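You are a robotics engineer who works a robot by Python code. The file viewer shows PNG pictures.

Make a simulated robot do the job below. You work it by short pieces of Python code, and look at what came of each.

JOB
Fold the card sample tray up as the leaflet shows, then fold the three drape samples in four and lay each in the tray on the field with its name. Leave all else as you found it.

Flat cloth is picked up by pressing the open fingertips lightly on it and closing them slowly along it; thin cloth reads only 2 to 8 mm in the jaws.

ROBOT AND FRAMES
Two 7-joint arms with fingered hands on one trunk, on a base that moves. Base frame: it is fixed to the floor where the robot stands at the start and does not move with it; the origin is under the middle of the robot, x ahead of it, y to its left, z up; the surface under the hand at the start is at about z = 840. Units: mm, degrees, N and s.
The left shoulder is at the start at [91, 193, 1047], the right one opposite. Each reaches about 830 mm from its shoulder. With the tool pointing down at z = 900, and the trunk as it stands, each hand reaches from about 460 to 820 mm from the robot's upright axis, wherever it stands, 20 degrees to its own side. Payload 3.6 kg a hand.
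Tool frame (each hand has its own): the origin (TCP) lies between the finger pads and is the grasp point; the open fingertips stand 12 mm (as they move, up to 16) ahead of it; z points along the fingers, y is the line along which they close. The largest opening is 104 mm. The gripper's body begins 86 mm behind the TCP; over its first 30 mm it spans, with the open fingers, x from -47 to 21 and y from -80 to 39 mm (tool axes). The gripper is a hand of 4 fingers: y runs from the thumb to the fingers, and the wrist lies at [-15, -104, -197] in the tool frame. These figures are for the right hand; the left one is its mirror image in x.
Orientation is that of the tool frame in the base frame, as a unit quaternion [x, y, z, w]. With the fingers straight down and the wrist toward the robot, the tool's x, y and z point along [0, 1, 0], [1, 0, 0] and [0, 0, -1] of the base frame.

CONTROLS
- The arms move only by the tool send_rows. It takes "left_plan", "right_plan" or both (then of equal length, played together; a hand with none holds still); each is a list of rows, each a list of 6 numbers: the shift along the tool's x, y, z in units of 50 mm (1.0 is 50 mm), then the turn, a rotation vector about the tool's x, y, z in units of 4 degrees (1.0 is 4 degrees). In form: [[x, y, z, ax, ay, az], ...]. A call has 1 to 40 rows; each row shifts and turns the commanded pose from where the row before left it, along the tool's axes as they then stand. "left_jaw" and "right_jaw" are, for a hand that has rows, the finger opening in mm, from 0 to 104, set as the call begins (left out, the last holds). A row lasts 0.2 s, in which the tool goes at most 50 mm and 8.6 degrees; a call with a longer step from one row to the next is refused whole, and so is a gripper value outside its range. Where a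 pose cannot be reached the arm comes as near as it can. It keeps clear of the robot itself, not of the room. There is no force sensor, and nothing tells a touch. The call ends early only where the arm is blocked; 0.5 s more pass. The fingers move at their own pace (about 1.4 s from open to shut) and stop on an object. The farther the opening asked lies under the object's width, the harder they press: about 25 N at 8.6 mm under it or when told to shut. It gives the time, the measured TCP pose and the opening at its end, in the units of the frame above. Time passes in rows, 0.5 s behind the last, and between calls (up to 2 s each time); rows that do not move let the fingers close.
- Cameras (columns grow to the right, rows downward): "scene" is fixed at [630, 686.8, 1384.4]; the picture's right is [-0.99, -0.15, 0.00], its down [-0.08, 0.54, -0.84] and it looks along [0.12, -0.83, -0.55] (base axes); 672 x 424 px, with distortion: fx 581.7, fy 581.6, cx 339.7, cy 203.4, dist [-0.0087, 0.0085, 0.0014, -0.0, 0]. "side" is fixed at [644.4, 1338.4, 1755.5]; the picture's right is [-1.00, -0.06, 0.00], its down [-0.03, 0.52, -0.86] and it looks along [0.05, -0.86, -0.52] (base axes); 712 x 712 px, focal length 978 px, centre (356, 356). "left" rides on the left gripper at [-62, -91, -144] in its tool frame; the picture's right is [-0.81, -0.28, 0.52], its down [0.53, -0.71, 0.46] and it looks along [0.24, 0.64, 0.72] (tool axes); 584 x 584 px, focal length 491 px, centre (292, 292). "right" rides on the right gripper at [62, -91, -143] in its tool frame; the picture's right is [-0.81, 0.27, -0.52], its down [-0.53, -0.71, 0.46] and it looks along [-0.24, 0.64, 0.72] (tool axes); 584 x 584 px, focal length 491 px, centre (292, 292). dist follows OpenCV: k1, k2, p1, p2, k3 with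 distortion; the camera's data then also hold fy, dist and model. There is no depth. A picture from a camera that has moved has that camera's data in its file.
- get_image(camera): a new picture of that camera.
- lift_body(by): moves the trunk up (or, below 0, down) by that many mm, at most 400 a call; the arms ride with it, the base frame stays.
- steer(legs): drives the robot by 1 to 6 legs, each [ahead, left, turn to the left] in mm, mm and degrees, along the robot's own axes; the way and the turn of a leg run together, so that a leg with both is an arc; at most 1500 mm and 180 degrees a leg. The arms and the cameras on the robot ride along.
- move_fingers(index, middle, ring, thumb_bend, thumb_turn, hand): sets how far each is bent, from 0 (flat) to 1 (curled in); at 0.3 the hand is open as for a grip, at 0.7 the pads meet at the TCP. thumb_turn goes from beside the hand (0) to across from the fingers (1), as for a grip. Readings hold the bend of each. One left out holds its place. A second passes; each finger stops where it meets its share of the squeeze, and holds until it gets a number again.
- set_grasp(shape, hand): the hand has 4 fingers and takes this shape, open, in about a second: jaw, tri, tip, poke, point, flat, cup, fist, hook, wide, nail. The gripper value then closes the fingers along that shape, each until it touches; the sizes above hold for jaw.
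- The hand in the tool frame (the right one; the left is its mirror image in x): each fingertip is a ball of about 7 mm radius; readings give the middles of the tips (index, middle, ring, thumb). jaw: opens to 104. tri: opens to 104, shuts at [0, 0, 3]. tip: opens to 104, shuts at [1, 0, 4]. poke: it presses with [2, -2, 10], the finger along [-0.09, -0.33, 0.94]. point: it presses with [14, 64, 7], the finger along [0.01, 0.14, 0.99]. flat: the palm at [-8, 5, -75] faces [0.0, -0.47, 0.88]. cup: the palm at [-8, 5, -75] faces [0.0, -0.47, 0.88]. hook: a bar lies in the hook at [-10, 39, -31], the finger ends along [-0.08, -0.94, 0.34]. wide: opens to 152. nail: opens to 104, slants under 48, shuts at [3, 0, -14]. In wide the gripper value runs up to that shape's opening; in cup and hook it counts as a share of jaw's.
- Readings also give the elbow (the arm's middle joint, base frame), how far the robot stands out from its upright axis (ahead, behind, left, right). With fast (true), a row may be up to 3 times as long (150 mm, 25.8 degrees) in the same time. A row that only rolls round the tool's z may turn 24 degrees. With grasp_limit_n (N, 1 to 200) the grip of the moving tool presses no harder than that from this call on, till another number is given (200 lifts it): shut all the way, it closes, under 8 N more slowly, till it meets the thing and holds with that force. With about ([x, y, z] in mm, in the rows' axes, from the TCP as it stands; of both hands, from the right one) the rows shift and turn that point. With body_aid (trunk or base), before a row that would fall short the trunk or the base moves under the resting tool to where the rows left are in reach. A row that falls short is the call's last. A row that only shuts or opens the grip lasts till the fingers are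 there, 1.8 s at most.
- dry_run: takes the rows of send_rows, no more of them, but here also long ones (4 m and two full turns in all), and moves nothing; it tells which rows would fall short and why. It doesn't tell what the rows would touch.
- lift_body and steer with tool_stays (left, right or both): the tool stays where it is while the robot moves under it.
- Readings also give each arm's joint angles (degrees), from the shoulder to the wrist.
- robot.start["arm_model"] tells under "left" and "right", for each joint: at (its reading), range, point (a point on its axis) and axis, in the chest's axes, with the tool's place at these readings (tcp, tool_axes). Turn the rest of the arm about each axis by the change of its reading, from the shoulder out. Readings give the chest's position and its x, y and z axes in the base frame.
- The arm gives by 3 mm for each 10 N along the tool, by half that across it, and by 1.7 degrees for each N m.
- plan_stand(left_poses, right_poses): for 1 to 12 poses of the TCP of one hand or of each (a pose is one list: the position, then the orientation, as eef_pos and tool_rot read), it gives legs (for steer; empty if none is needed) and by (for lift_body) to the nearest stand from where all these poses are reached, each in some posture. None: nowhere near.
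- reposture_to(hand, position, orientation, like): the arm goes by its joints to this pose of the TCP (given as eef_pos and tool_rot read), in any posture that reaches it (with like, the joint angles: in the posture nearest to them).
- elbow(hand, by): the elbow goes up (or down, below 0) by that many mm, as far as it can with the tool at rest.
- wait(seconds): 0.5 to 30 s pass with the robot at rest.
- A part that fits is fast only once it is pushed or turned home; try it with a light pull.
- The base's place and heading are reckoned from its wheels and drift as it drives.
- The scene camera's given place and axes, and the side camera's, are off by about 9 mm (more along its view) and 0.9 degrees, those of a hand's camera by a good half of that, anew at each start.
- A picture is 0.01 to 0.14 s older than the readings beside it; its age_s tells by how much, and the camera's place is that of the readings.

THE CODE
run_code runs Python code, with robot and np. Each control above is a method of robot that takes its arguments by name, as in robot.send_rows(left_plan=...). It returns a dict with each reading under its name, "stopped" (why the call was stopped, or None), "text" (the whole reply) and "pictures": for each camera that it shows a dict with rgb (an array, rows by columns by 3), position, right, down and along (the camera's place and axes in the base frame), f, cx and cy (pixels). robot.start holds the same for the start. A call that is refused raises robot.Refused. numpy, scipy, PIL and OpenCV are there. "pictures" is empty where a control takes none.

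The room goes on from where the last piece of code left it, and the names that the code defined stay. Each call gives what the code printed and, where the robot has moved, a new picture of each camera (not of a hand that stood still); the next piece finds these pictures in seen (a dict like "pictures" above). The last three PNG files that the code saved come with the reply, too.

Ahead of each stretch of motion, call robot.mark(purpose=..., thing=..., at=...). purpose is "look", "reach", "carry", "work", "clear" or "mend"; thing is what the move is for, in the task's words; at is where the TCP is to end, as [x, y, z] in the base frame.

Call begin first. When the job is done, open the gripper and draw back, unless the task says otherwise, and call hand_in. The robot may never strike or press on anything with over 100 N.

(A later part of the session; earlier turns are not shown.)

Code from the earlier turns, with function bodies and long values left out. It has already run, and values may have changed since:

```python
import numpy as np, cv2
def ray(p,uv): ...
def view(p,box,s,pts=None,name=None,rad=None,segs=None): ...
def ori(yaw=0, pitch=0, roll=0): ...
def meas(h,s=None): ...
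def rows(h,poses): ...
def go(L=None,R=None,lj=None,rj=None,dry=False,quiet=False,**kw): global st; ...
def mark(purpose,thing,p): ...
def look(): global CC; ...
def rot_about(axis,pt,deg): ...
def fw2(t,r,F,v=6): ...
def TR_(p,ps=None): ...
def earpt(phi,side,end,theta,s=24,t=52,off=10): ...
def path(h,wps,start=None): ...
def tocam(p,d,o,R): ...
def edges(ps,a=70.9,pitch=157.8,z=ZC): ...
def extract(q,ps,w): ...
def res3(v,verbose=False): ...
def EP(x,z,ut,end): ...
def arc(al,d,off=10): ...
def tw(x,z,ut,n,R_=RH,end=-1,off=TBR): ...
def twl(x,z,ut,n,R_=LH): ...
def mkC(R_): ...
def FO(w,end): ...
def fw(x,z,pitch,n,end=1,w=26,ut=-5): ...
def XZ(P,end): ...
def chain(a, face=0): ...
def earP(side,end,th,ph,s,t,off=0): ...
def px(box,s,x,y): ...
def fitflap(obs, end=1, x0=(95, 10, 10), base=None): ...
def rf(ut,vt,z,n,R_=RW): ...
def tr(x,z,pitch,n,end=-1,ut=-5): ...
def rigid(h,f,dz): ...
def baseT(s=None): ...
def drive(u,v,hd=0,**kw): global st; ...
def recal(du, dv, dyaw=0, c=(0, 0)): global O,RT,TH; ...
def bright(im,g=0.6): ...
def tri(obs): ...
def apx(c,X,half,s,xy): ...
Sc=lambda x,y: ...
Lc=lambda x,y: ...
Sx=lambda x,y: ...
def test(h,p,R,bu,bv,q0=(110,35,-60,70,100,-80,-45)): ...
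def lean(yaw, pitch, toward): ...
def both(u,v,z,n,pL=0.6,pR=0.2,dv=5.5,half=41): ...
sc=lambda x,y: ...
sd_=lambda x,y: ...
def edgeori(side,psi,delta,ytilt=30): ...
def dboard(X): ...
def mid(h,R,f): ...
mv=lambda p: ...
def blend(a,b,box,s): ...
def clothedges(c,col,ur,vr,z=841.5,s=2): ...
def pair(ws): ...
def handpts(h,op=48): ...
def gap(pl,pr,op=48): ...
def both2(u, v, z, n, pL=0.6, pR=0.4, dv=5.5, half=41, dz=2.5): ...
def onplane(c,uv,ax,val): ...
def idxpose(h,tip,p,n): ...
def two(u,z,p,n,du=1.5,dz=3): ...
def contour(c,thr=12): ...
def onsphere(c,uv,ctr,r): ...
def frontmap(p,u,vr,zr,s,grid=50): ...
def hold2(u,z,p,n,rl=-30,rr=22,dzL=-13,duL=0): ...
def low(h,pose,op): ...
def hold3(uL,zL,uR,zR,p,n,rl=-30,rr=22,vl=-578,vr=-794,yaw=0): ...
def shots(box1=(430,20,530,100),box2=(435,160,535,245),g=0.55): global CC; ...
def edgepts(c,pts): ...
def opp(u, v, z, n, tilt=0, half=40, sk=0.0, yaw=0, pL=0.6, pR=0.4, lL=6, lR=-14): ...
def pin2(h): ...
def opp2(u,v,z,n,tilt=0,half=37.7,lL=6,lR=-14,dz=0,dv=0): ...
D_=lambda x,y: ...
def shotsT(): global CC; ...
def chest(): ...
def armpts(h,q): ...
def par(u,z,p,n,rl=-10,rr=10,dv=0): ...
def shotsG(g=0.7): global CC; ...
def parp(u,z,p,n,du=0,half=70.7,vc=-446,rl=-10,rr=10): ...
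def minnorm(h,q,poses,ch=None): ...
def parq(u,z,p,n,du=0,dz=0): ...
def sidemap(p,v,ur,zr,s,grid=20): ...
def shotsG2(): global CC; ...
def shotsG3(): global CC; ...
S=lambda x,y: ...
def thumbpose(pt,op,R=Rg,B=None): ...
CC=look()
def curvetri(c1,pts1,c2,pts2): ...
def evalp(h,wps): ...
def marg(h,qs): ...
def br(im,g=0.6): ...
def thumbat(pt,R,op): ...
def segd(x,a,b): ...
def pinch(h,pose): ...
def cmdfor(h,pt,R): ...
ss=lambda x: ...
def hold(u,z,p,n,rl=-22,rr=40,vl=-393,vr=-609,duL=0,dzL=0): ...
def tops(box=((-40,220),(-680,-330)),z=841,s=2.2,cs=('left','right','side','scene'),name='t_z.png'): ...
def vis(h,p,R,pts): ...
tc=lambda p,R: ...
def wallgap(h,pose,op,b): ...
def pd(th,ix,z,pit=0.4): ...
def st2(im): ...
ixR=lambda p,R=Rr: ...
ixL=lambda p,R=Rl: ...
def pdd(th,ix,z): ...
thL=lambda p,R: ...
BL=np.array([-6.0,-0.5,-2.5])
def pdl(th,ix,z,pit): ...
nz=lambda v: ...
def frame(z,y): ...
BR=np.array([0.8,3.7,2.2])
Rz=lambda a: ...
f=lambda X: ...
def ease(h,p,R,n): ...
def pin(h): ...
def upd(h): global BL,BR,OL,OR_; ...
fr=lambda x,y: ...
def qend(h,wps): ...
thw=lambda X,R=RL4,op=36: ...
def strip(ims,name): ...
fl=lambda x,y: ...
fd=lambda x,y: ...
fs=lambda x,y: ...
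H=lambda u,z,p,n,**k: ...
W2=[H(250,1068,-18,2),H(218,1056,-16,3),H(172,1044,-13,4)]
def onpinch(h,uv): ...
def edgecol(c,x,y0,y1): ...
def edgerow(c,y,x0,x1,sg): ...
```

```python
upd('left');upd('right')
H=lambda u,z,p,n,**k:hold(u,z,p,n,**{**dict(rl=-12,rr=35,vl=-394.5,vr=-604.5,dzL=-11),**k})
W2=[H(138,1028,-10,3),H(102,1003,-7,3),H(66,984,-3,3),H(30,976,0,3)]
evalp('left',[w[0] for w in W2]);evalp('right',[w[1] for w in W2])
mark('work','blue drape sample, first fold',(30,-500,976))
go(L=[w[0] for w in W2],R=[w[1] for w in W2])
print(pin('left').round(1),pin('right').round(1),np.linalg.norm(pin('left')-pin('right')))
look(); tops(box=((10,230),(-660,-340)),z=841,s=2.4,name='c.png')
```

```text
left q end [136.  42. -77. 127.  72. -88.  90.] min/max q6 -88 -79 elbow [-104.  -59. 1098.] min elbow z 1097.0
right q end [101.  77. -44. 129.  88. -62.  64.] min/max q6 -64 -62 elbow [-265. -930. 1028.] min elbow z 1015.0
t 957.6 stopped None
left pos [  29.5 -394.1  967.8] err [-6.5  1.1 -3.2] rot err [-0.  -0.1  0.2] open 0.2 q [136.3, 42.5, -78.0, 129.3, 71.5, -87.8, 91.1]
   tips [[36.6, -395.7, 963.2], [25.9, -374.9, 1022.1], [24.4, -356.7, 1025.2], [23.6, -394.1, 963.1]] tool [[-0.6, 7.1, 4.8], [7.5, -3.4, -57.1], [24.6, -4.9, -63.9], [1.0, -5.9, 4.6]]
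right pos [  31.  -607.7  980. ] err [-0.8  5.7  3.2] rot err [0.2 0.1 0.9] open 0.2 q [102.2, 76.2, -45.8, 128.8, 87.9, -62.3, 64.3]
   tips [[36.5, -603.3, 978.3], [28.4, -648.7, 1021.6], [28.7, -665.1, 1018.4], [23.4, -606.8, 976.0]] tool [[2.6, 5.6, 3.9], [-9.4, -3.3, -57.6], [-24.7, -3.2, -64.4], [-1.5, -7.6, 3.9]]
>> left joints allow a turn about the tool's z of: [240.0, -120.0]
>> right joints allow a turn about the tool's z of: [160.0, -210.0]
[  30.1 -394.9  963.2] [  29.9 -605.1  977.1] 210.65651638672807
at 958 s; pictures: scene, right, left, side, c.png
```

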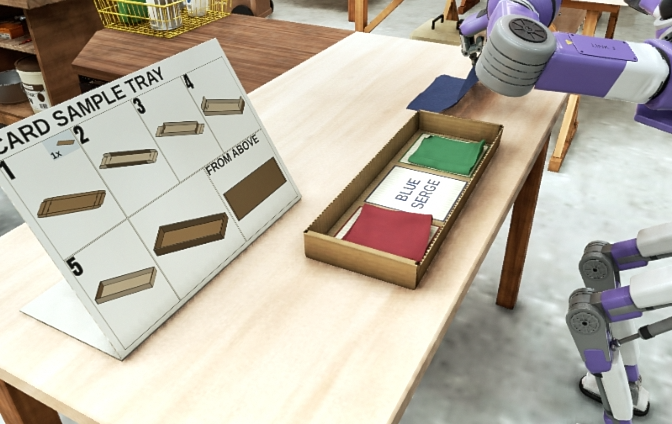

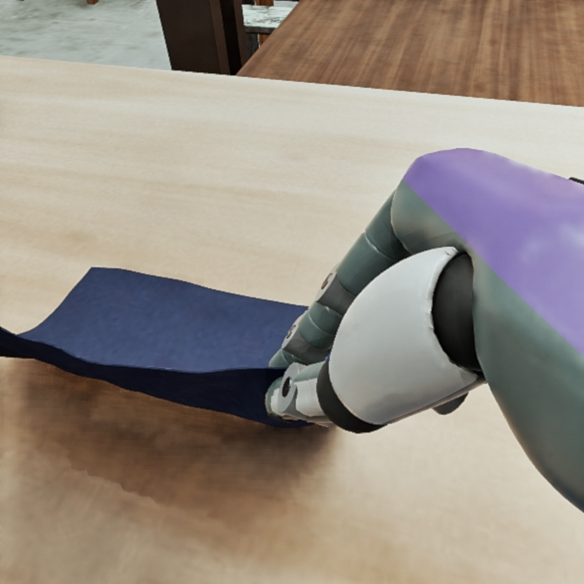

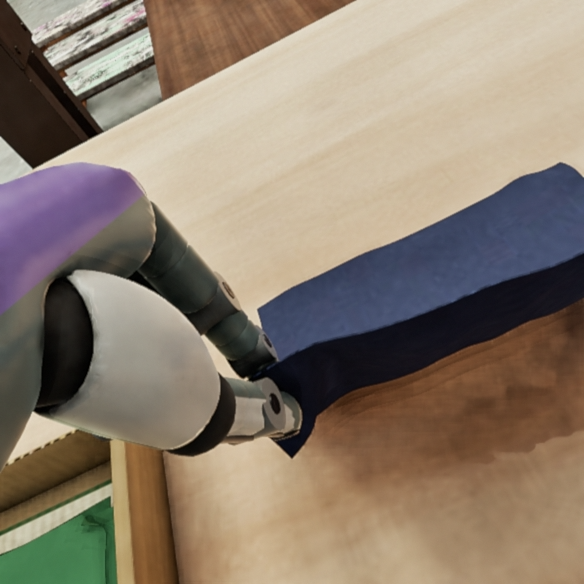

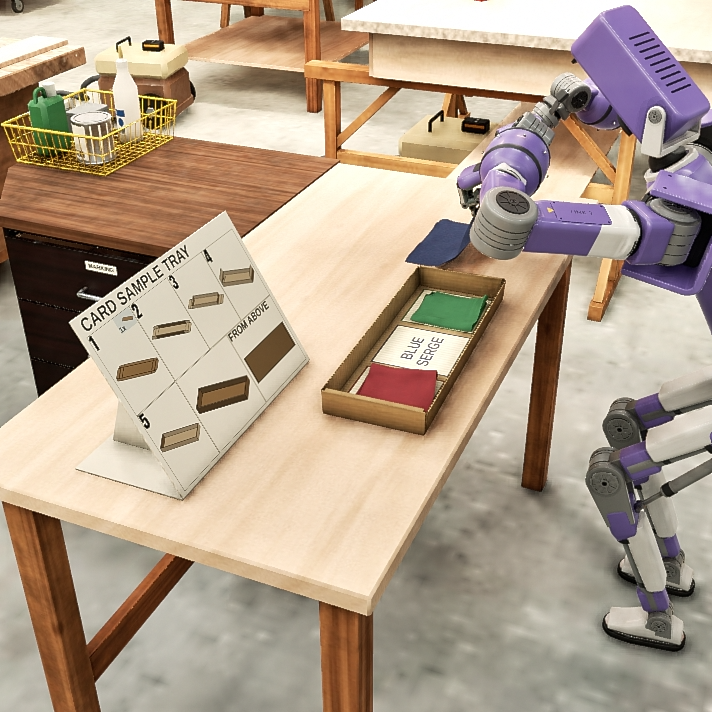

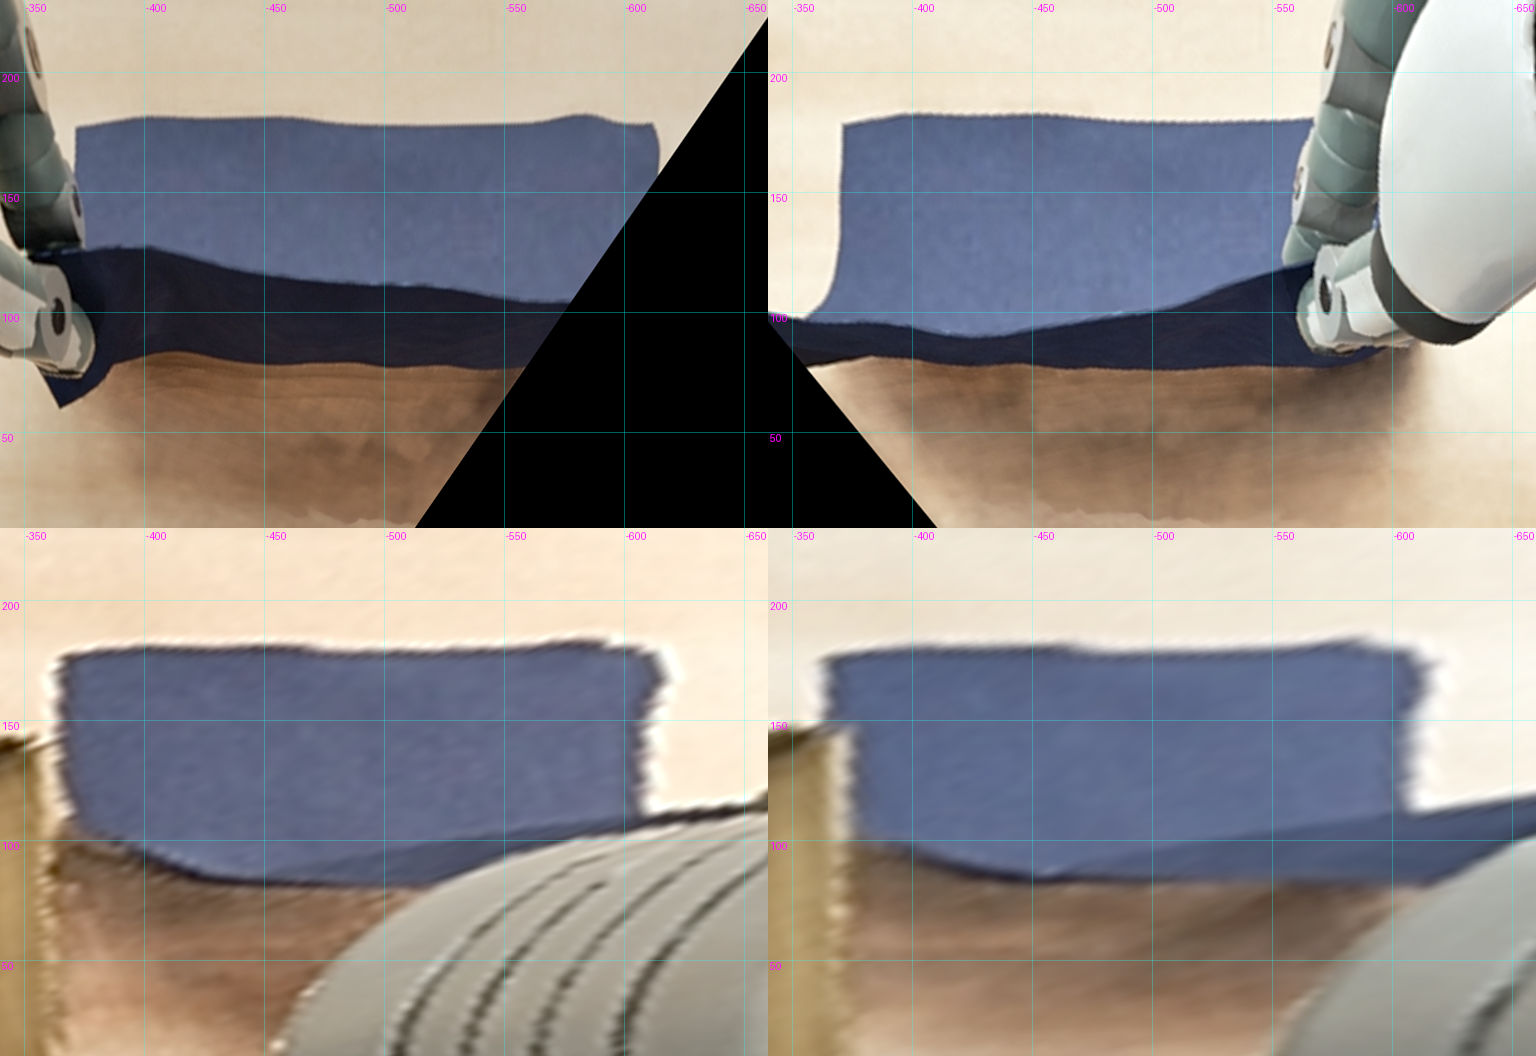

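```python
upd('left');upd('right')
u0=57.5
def HF(l,r,p,n,vl=-388.5,vr=-598.5,rl=-14,rr=36):
    RL=ori(0,p,rl);RR=ori(0,p,rr)
    return (cmdfor('left',(u0+l[0],vl,841+l[1]),RL),RL,n),(cmdfor('right',(u0+r[0],vr,841+r[1]),RR),RR,n)
W3=[HF((-6,114),(-6,126),2,2,-391,-601),HF((17,96),(19,105),4,2),HF((41,77),(45,84),8,2),HF((62,58),(68,63),14,2),HF((79,43),(87,45),24,3)]
W4=[HF((87,32),(96,33),33,3)]
evalp('left',[w[0] for w in W3+W4]);evalp('right',[w[1] for w in W3+W4])
print(low('left',(W4[0][0][0]+BL,W4[0][0][1]),28),low('right',(W4[0][1][0]+BR,W4[0][1][1]),28))
mark('work','blue drape sample, first fold',(150,-494,874))
go(L=[w[0] for w in W3],R=[w[1] for w in W3])
print(pin('left').round(1),pin('right').round(1),np.linalg.norm(pin('left')-pin('right')))
look(); tops(box=((10,230),(-660,-340)),z=841,s=2.4,name='c.png')
```

```text
left q end [126.  24. -82.  69.  92. -87.  53.] min/max q6 -87 -79 elbow [ -54. -145. 1054.] min elbow z 1054.0
right q end [108.  43. -58.  74.  94. -84.  47.] min/max q6 -84 -62 elbow [-115. -826.  990.] min elbow z 987.0
(853.5, array([-0., 21.,  4.,  9.])) (852.7, array([ 0., 21.,  4.,  9.]))
t 960.5 stopped None
left pos [ 138.  -388.3  887.8] err [-6.3  0.3 -3.9] rot err [-0.1 -0.4  0.2] open 0.2 q [125.9, 31.3, -81.0, 86.4, 84.6, -81.9, 62.4]
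   tips [[142.7, -390.1, 880.8], [156.3, -367.1, 938.2], [155.8, -348.8, 941.0], [130.7, -388.5, 885.8]] tool [[-0.6, 7.1, 4.8], [7.5, -3.4, -57.1], [24.6, -4.9, -63.9], [1.0, -5.9, 4.6]]
right pos [ 148.  -599.9  886. ] err [0.7 7.  1. ] rot err [0.3 0.5 0.9] open 0.2 q [105.0, 48.0, -55.2, 85.7, 90.3, -78.3, 50.0]
   tips [[152.4, -595.4, 882.2], [162.7, -641.4, 924.5], [161.5, -657.7, 921.2], [139.4, -599.0, 885.5]] tool [[2.6, 5.6, 3.9], [-9.4, -3.3, -57.6], [-24.7, -3.2, -64.4], [-1.5, -7.6, 3.9]]
>> left joints allow a turn about the tool's z of: [110.0, -80.0]
>> right joints allow a turn about the tool's z of: [90.0, -100.0]
[ 136.7 -389.3  883.3] [ 145.9 -597.2  883.9] 208.1409823412676
at 961 s; pictures: scene, right, left, side, c.png
```

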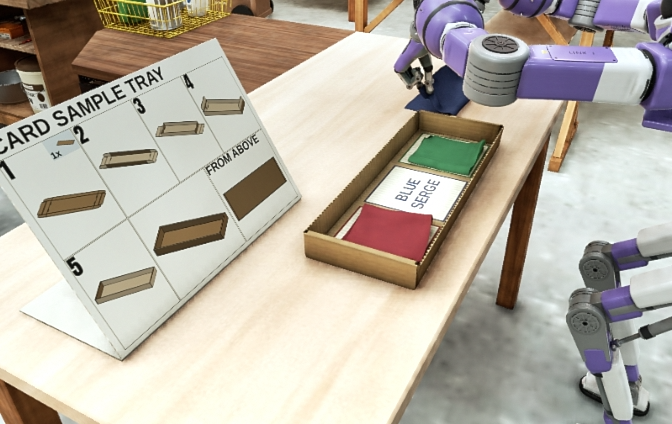

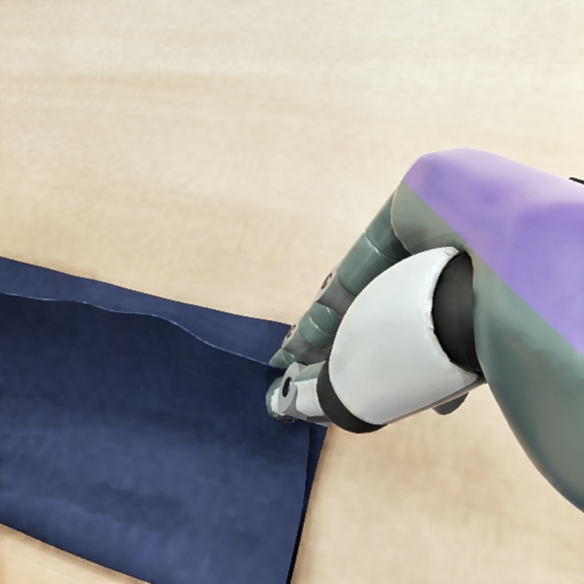

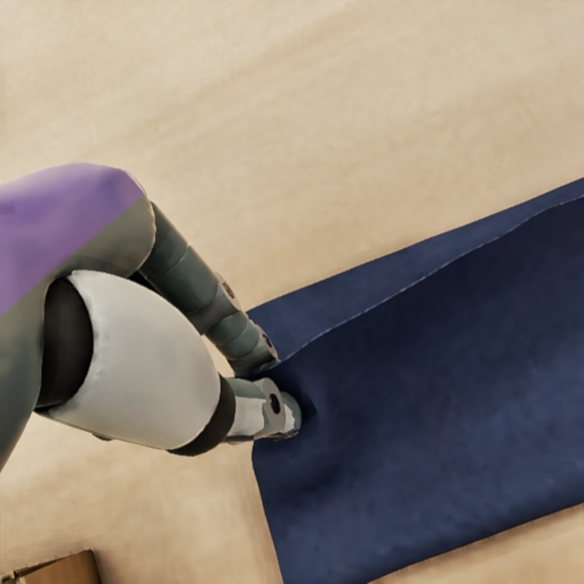

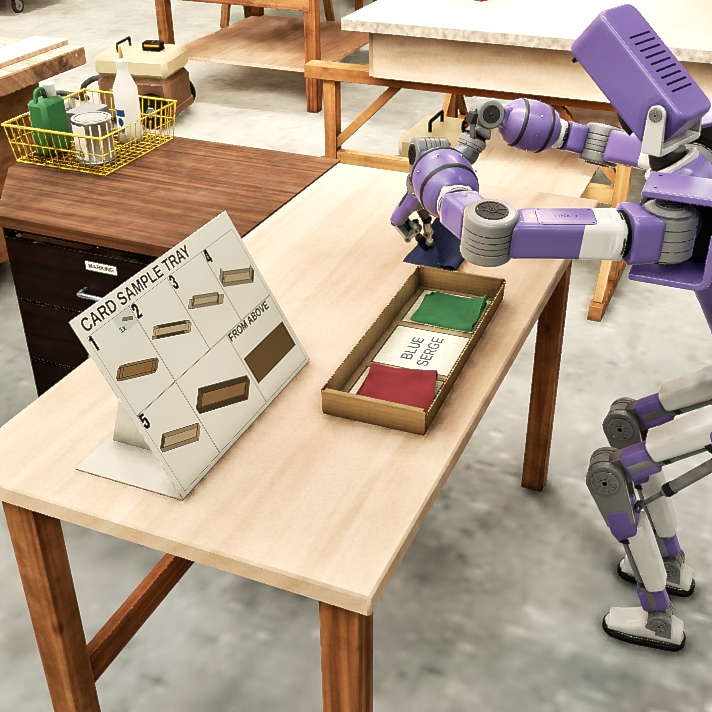

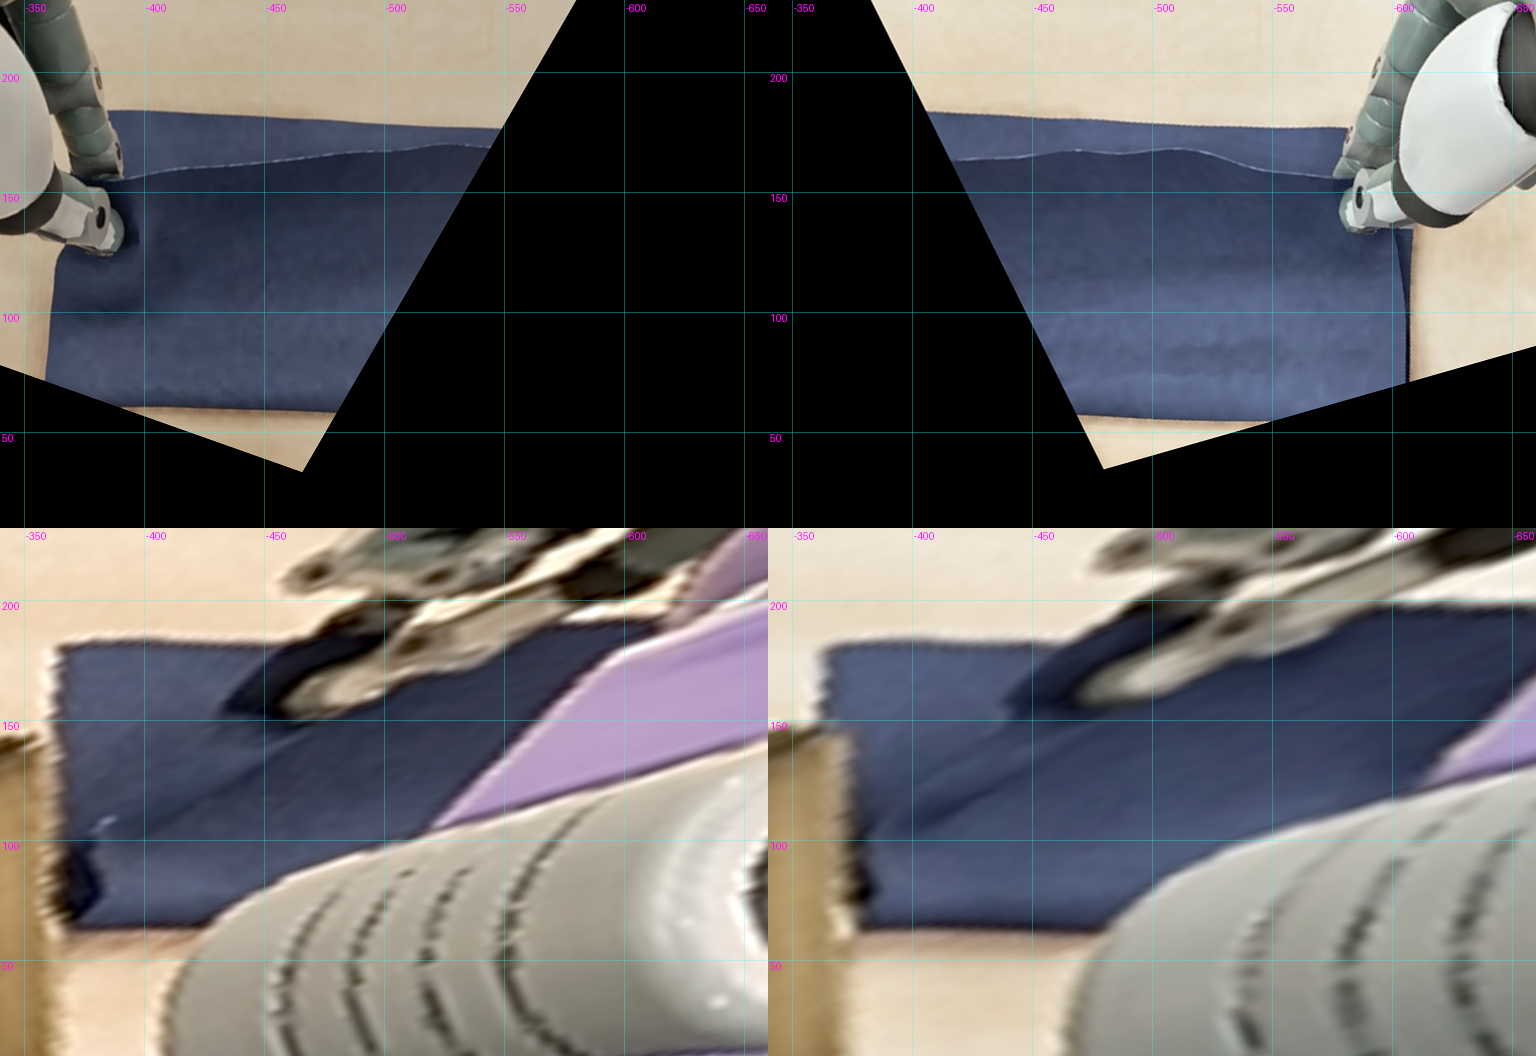

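```python
upd('left');upd('right')
W4=[HF((91,32),(95,33),33,3,-388.5,-599)]
go(L=[w[0] for w in W4],R=[w[1] for w in W4])
print(pin('left').round(1),pin('right').round(1),np.linalg.norm(pin('left')-pin('right')))
look(); tops(box=((10,230),(-660,-340)),z=841,s=2.4,name='c.png')
```

```text
t 961.7 stopped None
left pos [ 150.6 -386.4  879.4] err [-6.2  1.5 -1.7] rot err [ 0.  -0.3  0.1] open 0.2 q [125.0, 24.8, -80.6, 70.5, 90.6, -87.1, 54.0]
   tips [[154.1, -388.1, 871.8], [176.7, -365.3, 926.3], [176.7, -347.0, 929.2], [143.1, -386.5, 878.6]] tool [[-0.6, 7.1, 4.8], [7.5, -3.4, -57.1], [24.6, -4.9, -63.9], [1.0, -5.9, 4.6]]
right pos [ 153.4 -600.8  876.7] err [-0.8  7.9  1.9] rot err [0.4 0.2 0.7] open 0.2 q [107.4, 42.8, -56.7, 74.9, 92.8, -85.3, 48.1]
   tips [[157.2, -596.3, 872.3], [173.7, -642.3, 912.6], [172.1, -658.7, 909.5], [145.6, -600.0, 876.4]] tool [[2.6, 5.6, 3.9], [-9.4, -3.3, -57.6], [-24.7, -3.2, -64.4], [-1.9, -6.4, 4.2]]
>> left joints allow a turn about the tool's z of: [80.0, -60.0]
>> right joints allow a turn about the tool's z of: [70.0, -80.0]
[ 148.6 -387.3  875.2] [ 151.4 -598.2  874.4] 210.85948539005162
at 963 s; pictures: scene, right, left, side, c.png
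```

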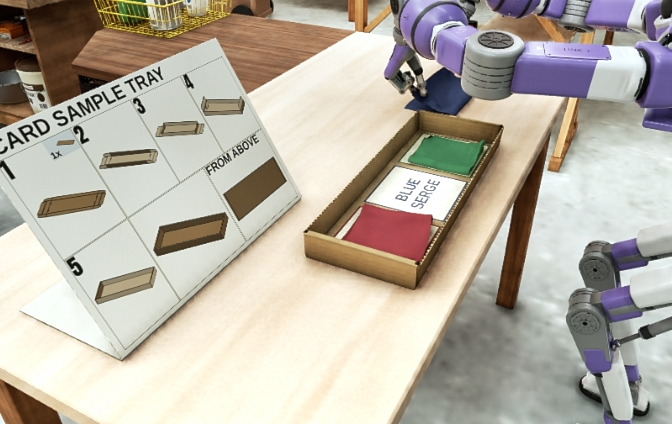

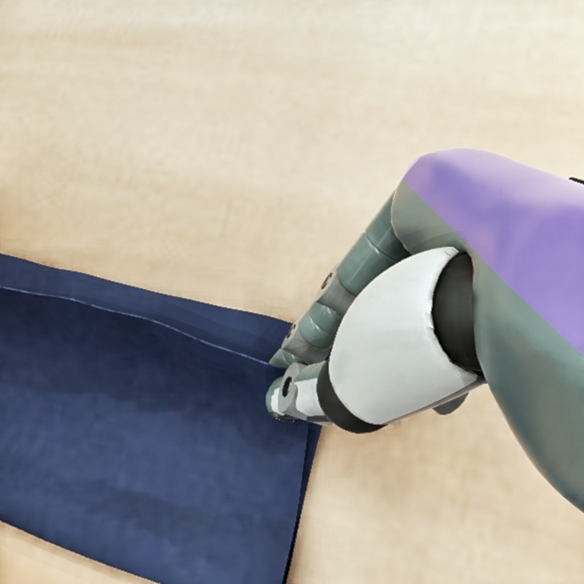

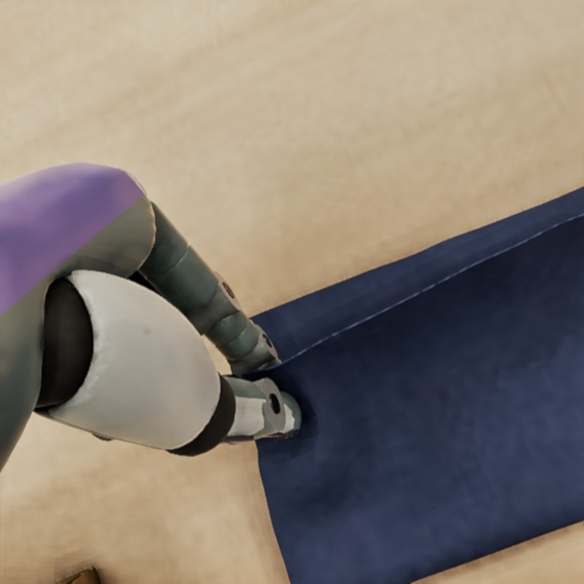

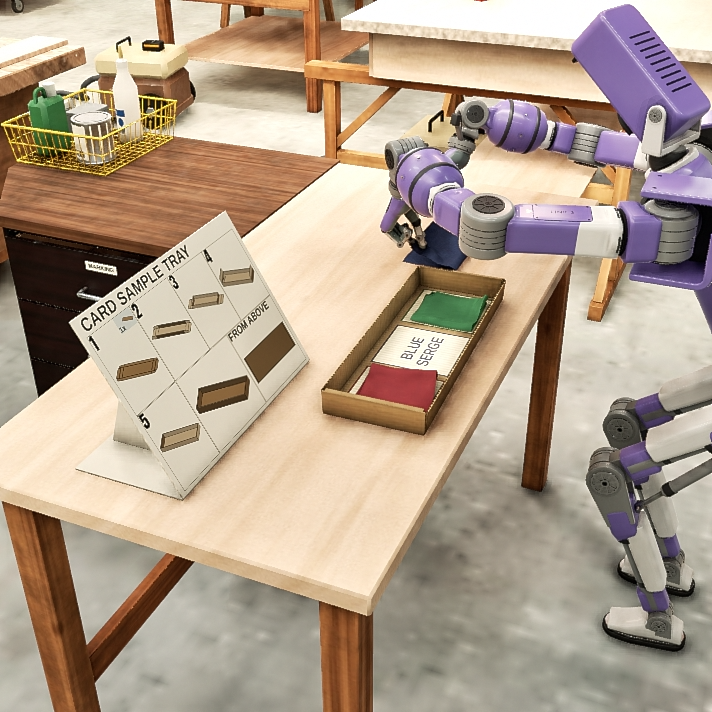

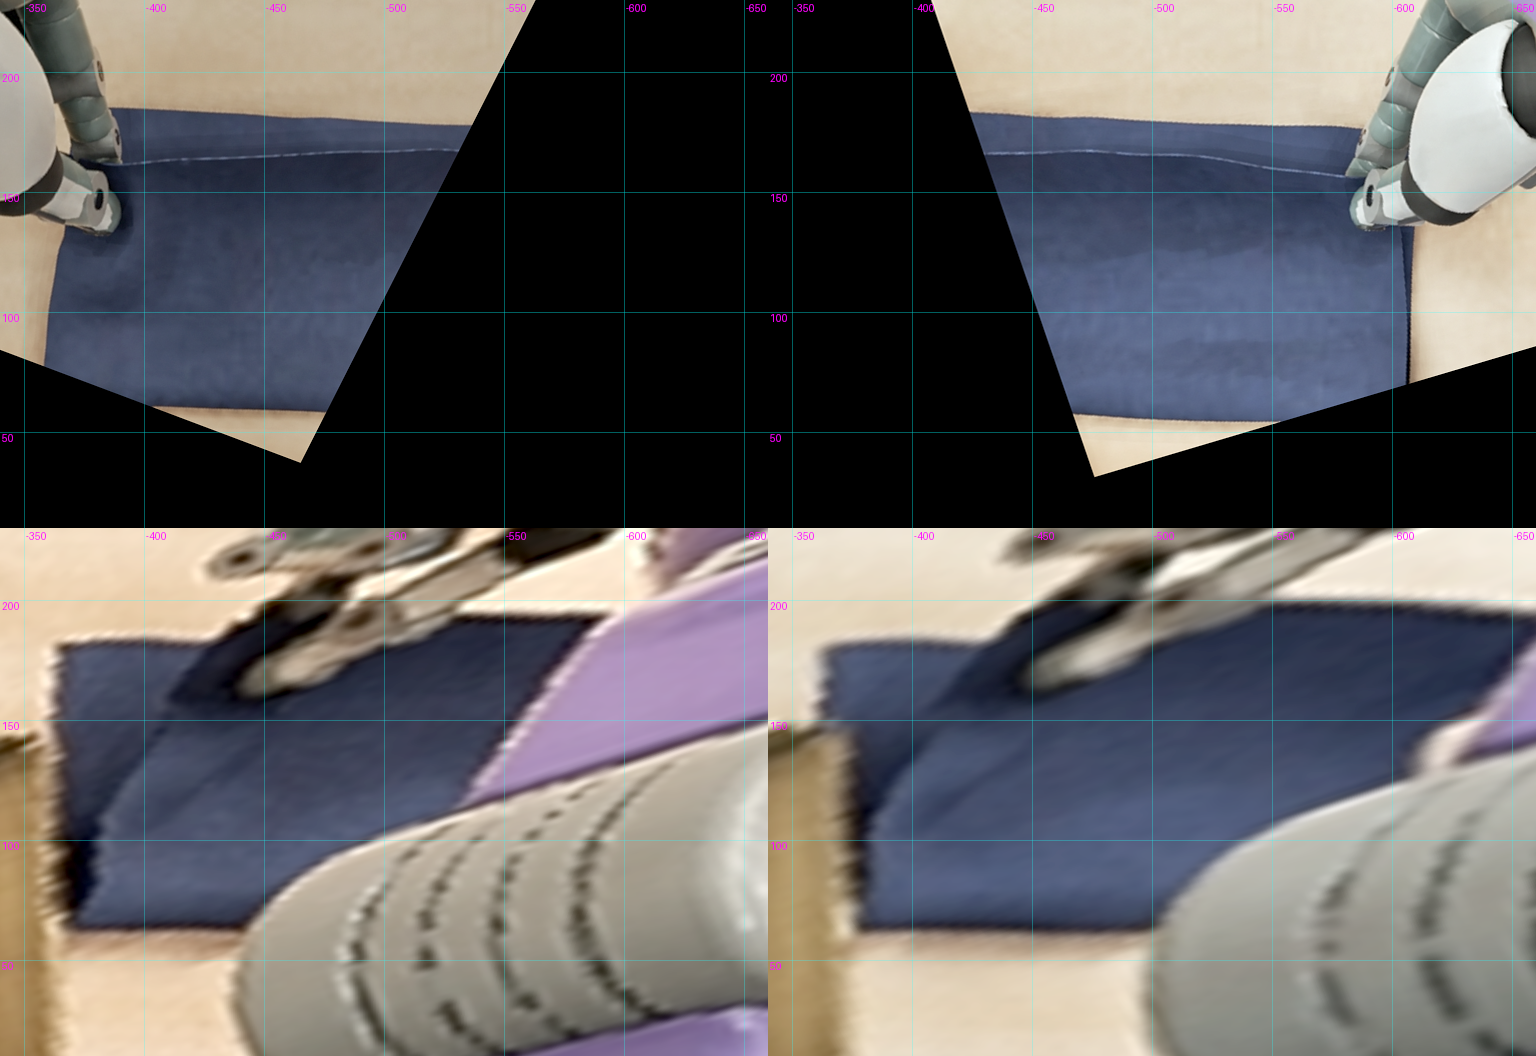

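```python
upd('left');upd('right')
W5=[HF((91+11,32),(95+11,32),27,2,-388.5,-599),HF((91+32,38),(95+32,38),24,3,-388.5,-599),HF((91+36,90),(95+36,90),18,3,-392,-596)]
mark('clear','blue drape sample',(187,-494,931))
go(L=[w[0] for w in W5],R=[w[1] for w in W5],lj=28,rj=28)
look(); tops(box=((10,230),(-660,-340)),z=842,s=2.4,name='c.png')
```

```text
t 965.5 stopped None
left pos [ 184.7 -390.2  935.5] err [-6.9  2.4 -1.8] rot err [ 0.4 -0.3 -0. ] open 29.7 q [131.6, 26.4, -80.7, 75.6, 84.2, -81.6, 56.4]
   tips [[203.4, -392.4, 925.0], [194.0, -370.9, 977.5], [193.1, -352.3, 984.9], [162.0, -391.7, 939.4]] tool [[-1.2, 21.0, 4.7], [8.7, -3.8, -46.2], [25.2, -6.9, -57.1], [-0.7, -22.8, 3.4]]
right pos [ 190.4 -598.6  931.6] err [-0.2  8.  -0.3] rot err [0.2 0.6 0.3] open 30.7 q [113.3, 43.8, -56.8, 77.3, 89.8, -78.1, 46.2]
   tips [[210.3, -596.2, 922.6], [197.6, -635.0, 964.9], [193.9, -651.5, 961.9], [168.3, -596.2, 936.5]] tool [[0.6, 21.7, 3.1], [-9.5, -4.0, -48.8], [-25.2, -6.7, -55.2], [0.6, -22.5, 3.4]]
>> left joints allow a turn about the tool's z of: [90.0, -70.0]
>> right joints allow a turn about the tool's z of: [80.0, -80.0]
at 965 s; pictures: scene, right, left, side, c.png
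```

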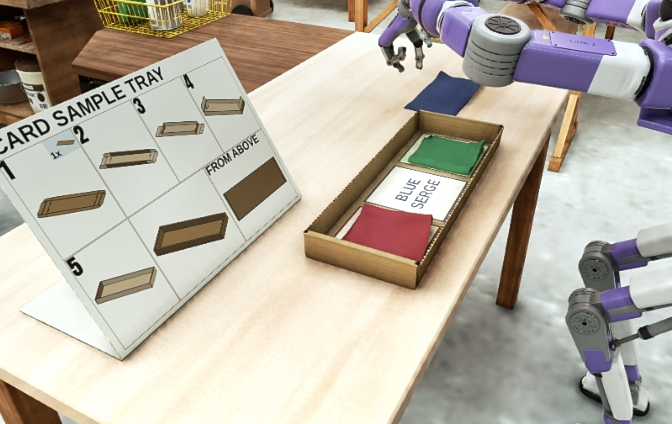

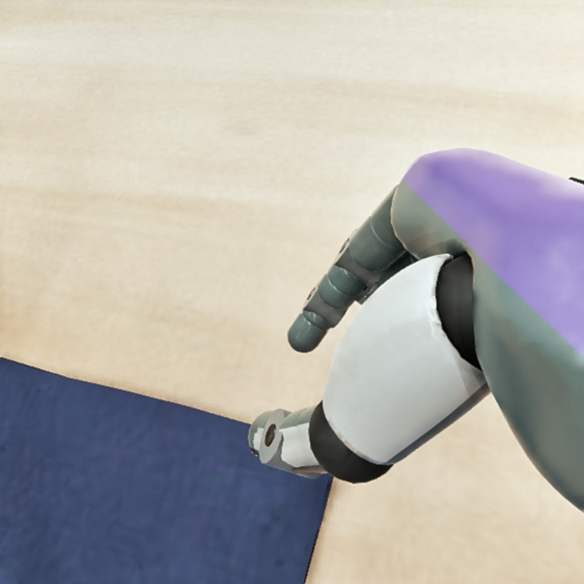

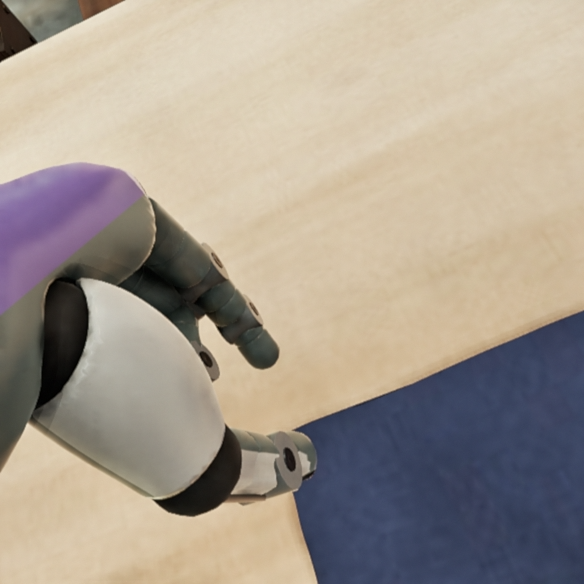

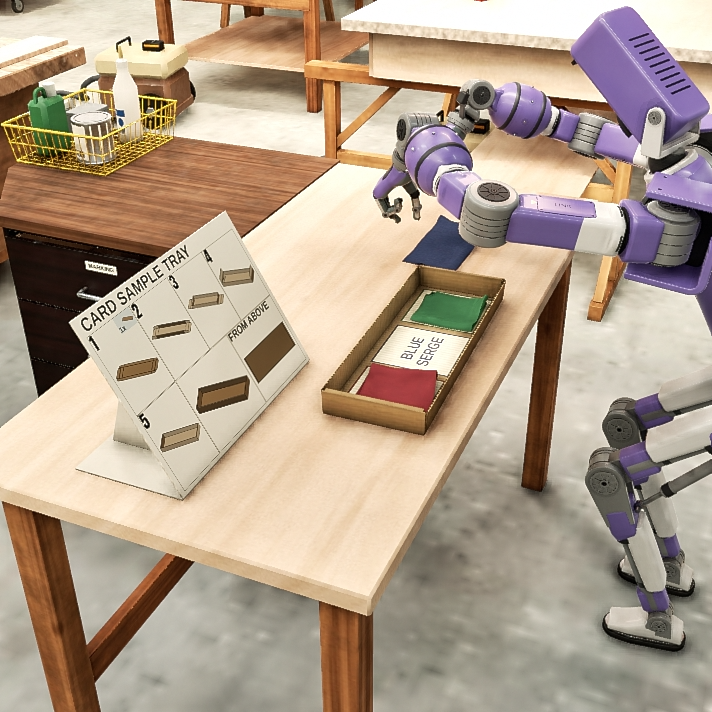

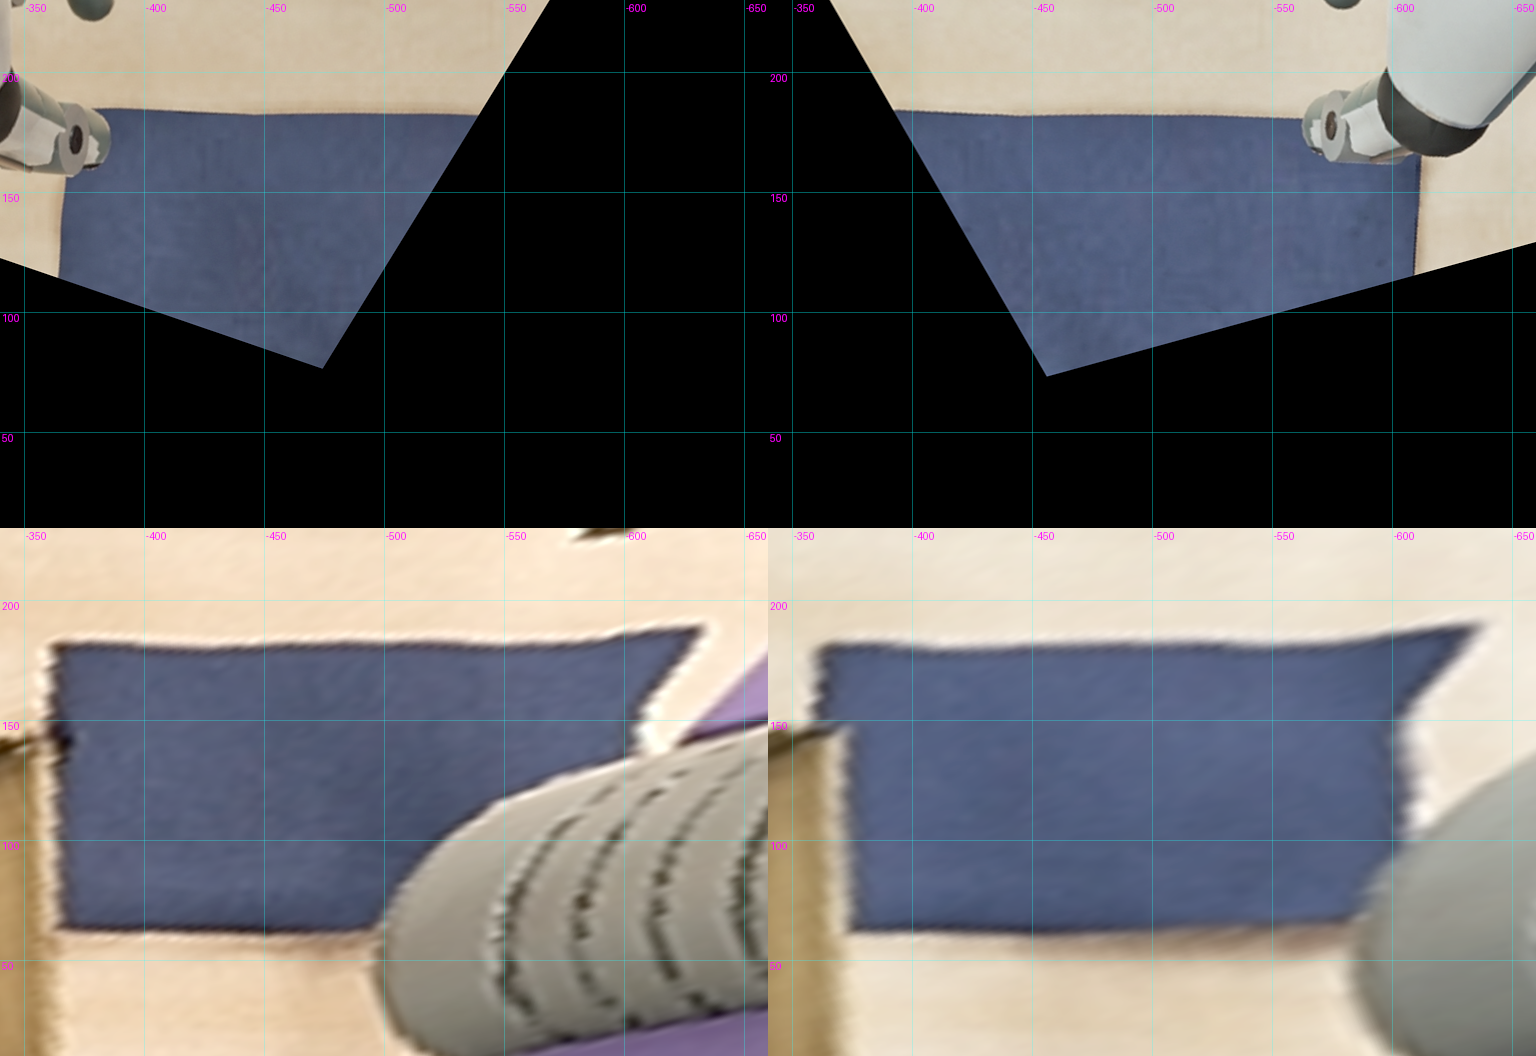

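```python
tl,tr=opp(121,-487,888,5,half=39,yaw=-2)
wl=[((185,-425,945),mid('left',tl[1],0.55),7),(np.array(tl[0])+[2,6,16],tl[1],6),(tl[0],tl[1],2)]
wr=[((120,-560,945),mid('right',tr[1],0.55),7),(np.array(tr[0])+[-2,-6,16],tr[1],6),(tr[0],tr[1],2)]
PL=path('left',wl);PR=path('right',wr)
print([round(gap(a,b,48)) for a,b in zip(PL,PR)]); evalp('left',wl);evalp('right',wr)
r=robot.dry_run(left_plan=rows('left',PL),right_plan=rows('right',PR)); print(r['text'].split('\n')[0])
if r['text'].startswith('every'):
    mark('reach','blue drape sample, second fold',(121,-487,853))
    go(L=PL,R=PR,lj=48,rj=48)
    look(); tops(box=((10,230),(-660,-340)),z=842,s=2.4,name='c.png')
```

```text
[178, 163, 147, 130, 110, 92, 78, 67, 49, 33, 34, 39, 39, 40, 37]
left q end [121.   8. -69.  48. 105. -84. -50.] min/max q6 -86 -77 elbow [ -39. -231. 1032.] min elbow z 1032.0
right q end [107.  40. -59. 107.  87. -73. -31.] min/max q6 -77 -73 elbow [-107. -813.  980.] min elbow z 980.0
every row is in reach
t 968.9 stopped None
left pos [ 156.9 -483.   887. ] err [-5.6  0.7 -2.8] rot err [ 0.3 -0.2  0.1] open 47.4 q [120.0, 9.8, -68.7, 52.9, 104.2, -83.1, -48.0]
   tips [[154.4, -514.6, 882.5], [170.7, -481.0, 932.2], [187.9, -477.9, 941.4], [157.3, -451.2, 884.1]] tool [[-1.0, 31.8, 4.1], [9.1, -3.1, -46.3], [25.2, -6.9, -57.1], [-0.3, -31.7, 3.4]]
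right pos [  81.8 -482.3  889.4] err [-1.7  6.9  2.1] rot err [0.2 0.3 0.3] open 47.0 q [106.3, 38.8, -57.8, 107.3, 86.4, -74.4, -30.4]
   tips [[83.9, -453.2, 885.9], [79.4, -486.1, 939.1], [93.0, -489.2, 949.0], [80.7, -514.0, 887.0]] tool [[-0.3, 29.1, 3.6], [-9.5, -4.0, -48.8], [-25.2, -6.7, -55.2], [0.7, -31.7, 2.4]]
>> left joints allow a turn about the tool's z of: [20.0, -70.0]
>> right joints allow a turn about the tool's z of: [150.0, -110.0]
at 969 s; pictures: scene, right, left, side, c.png
```

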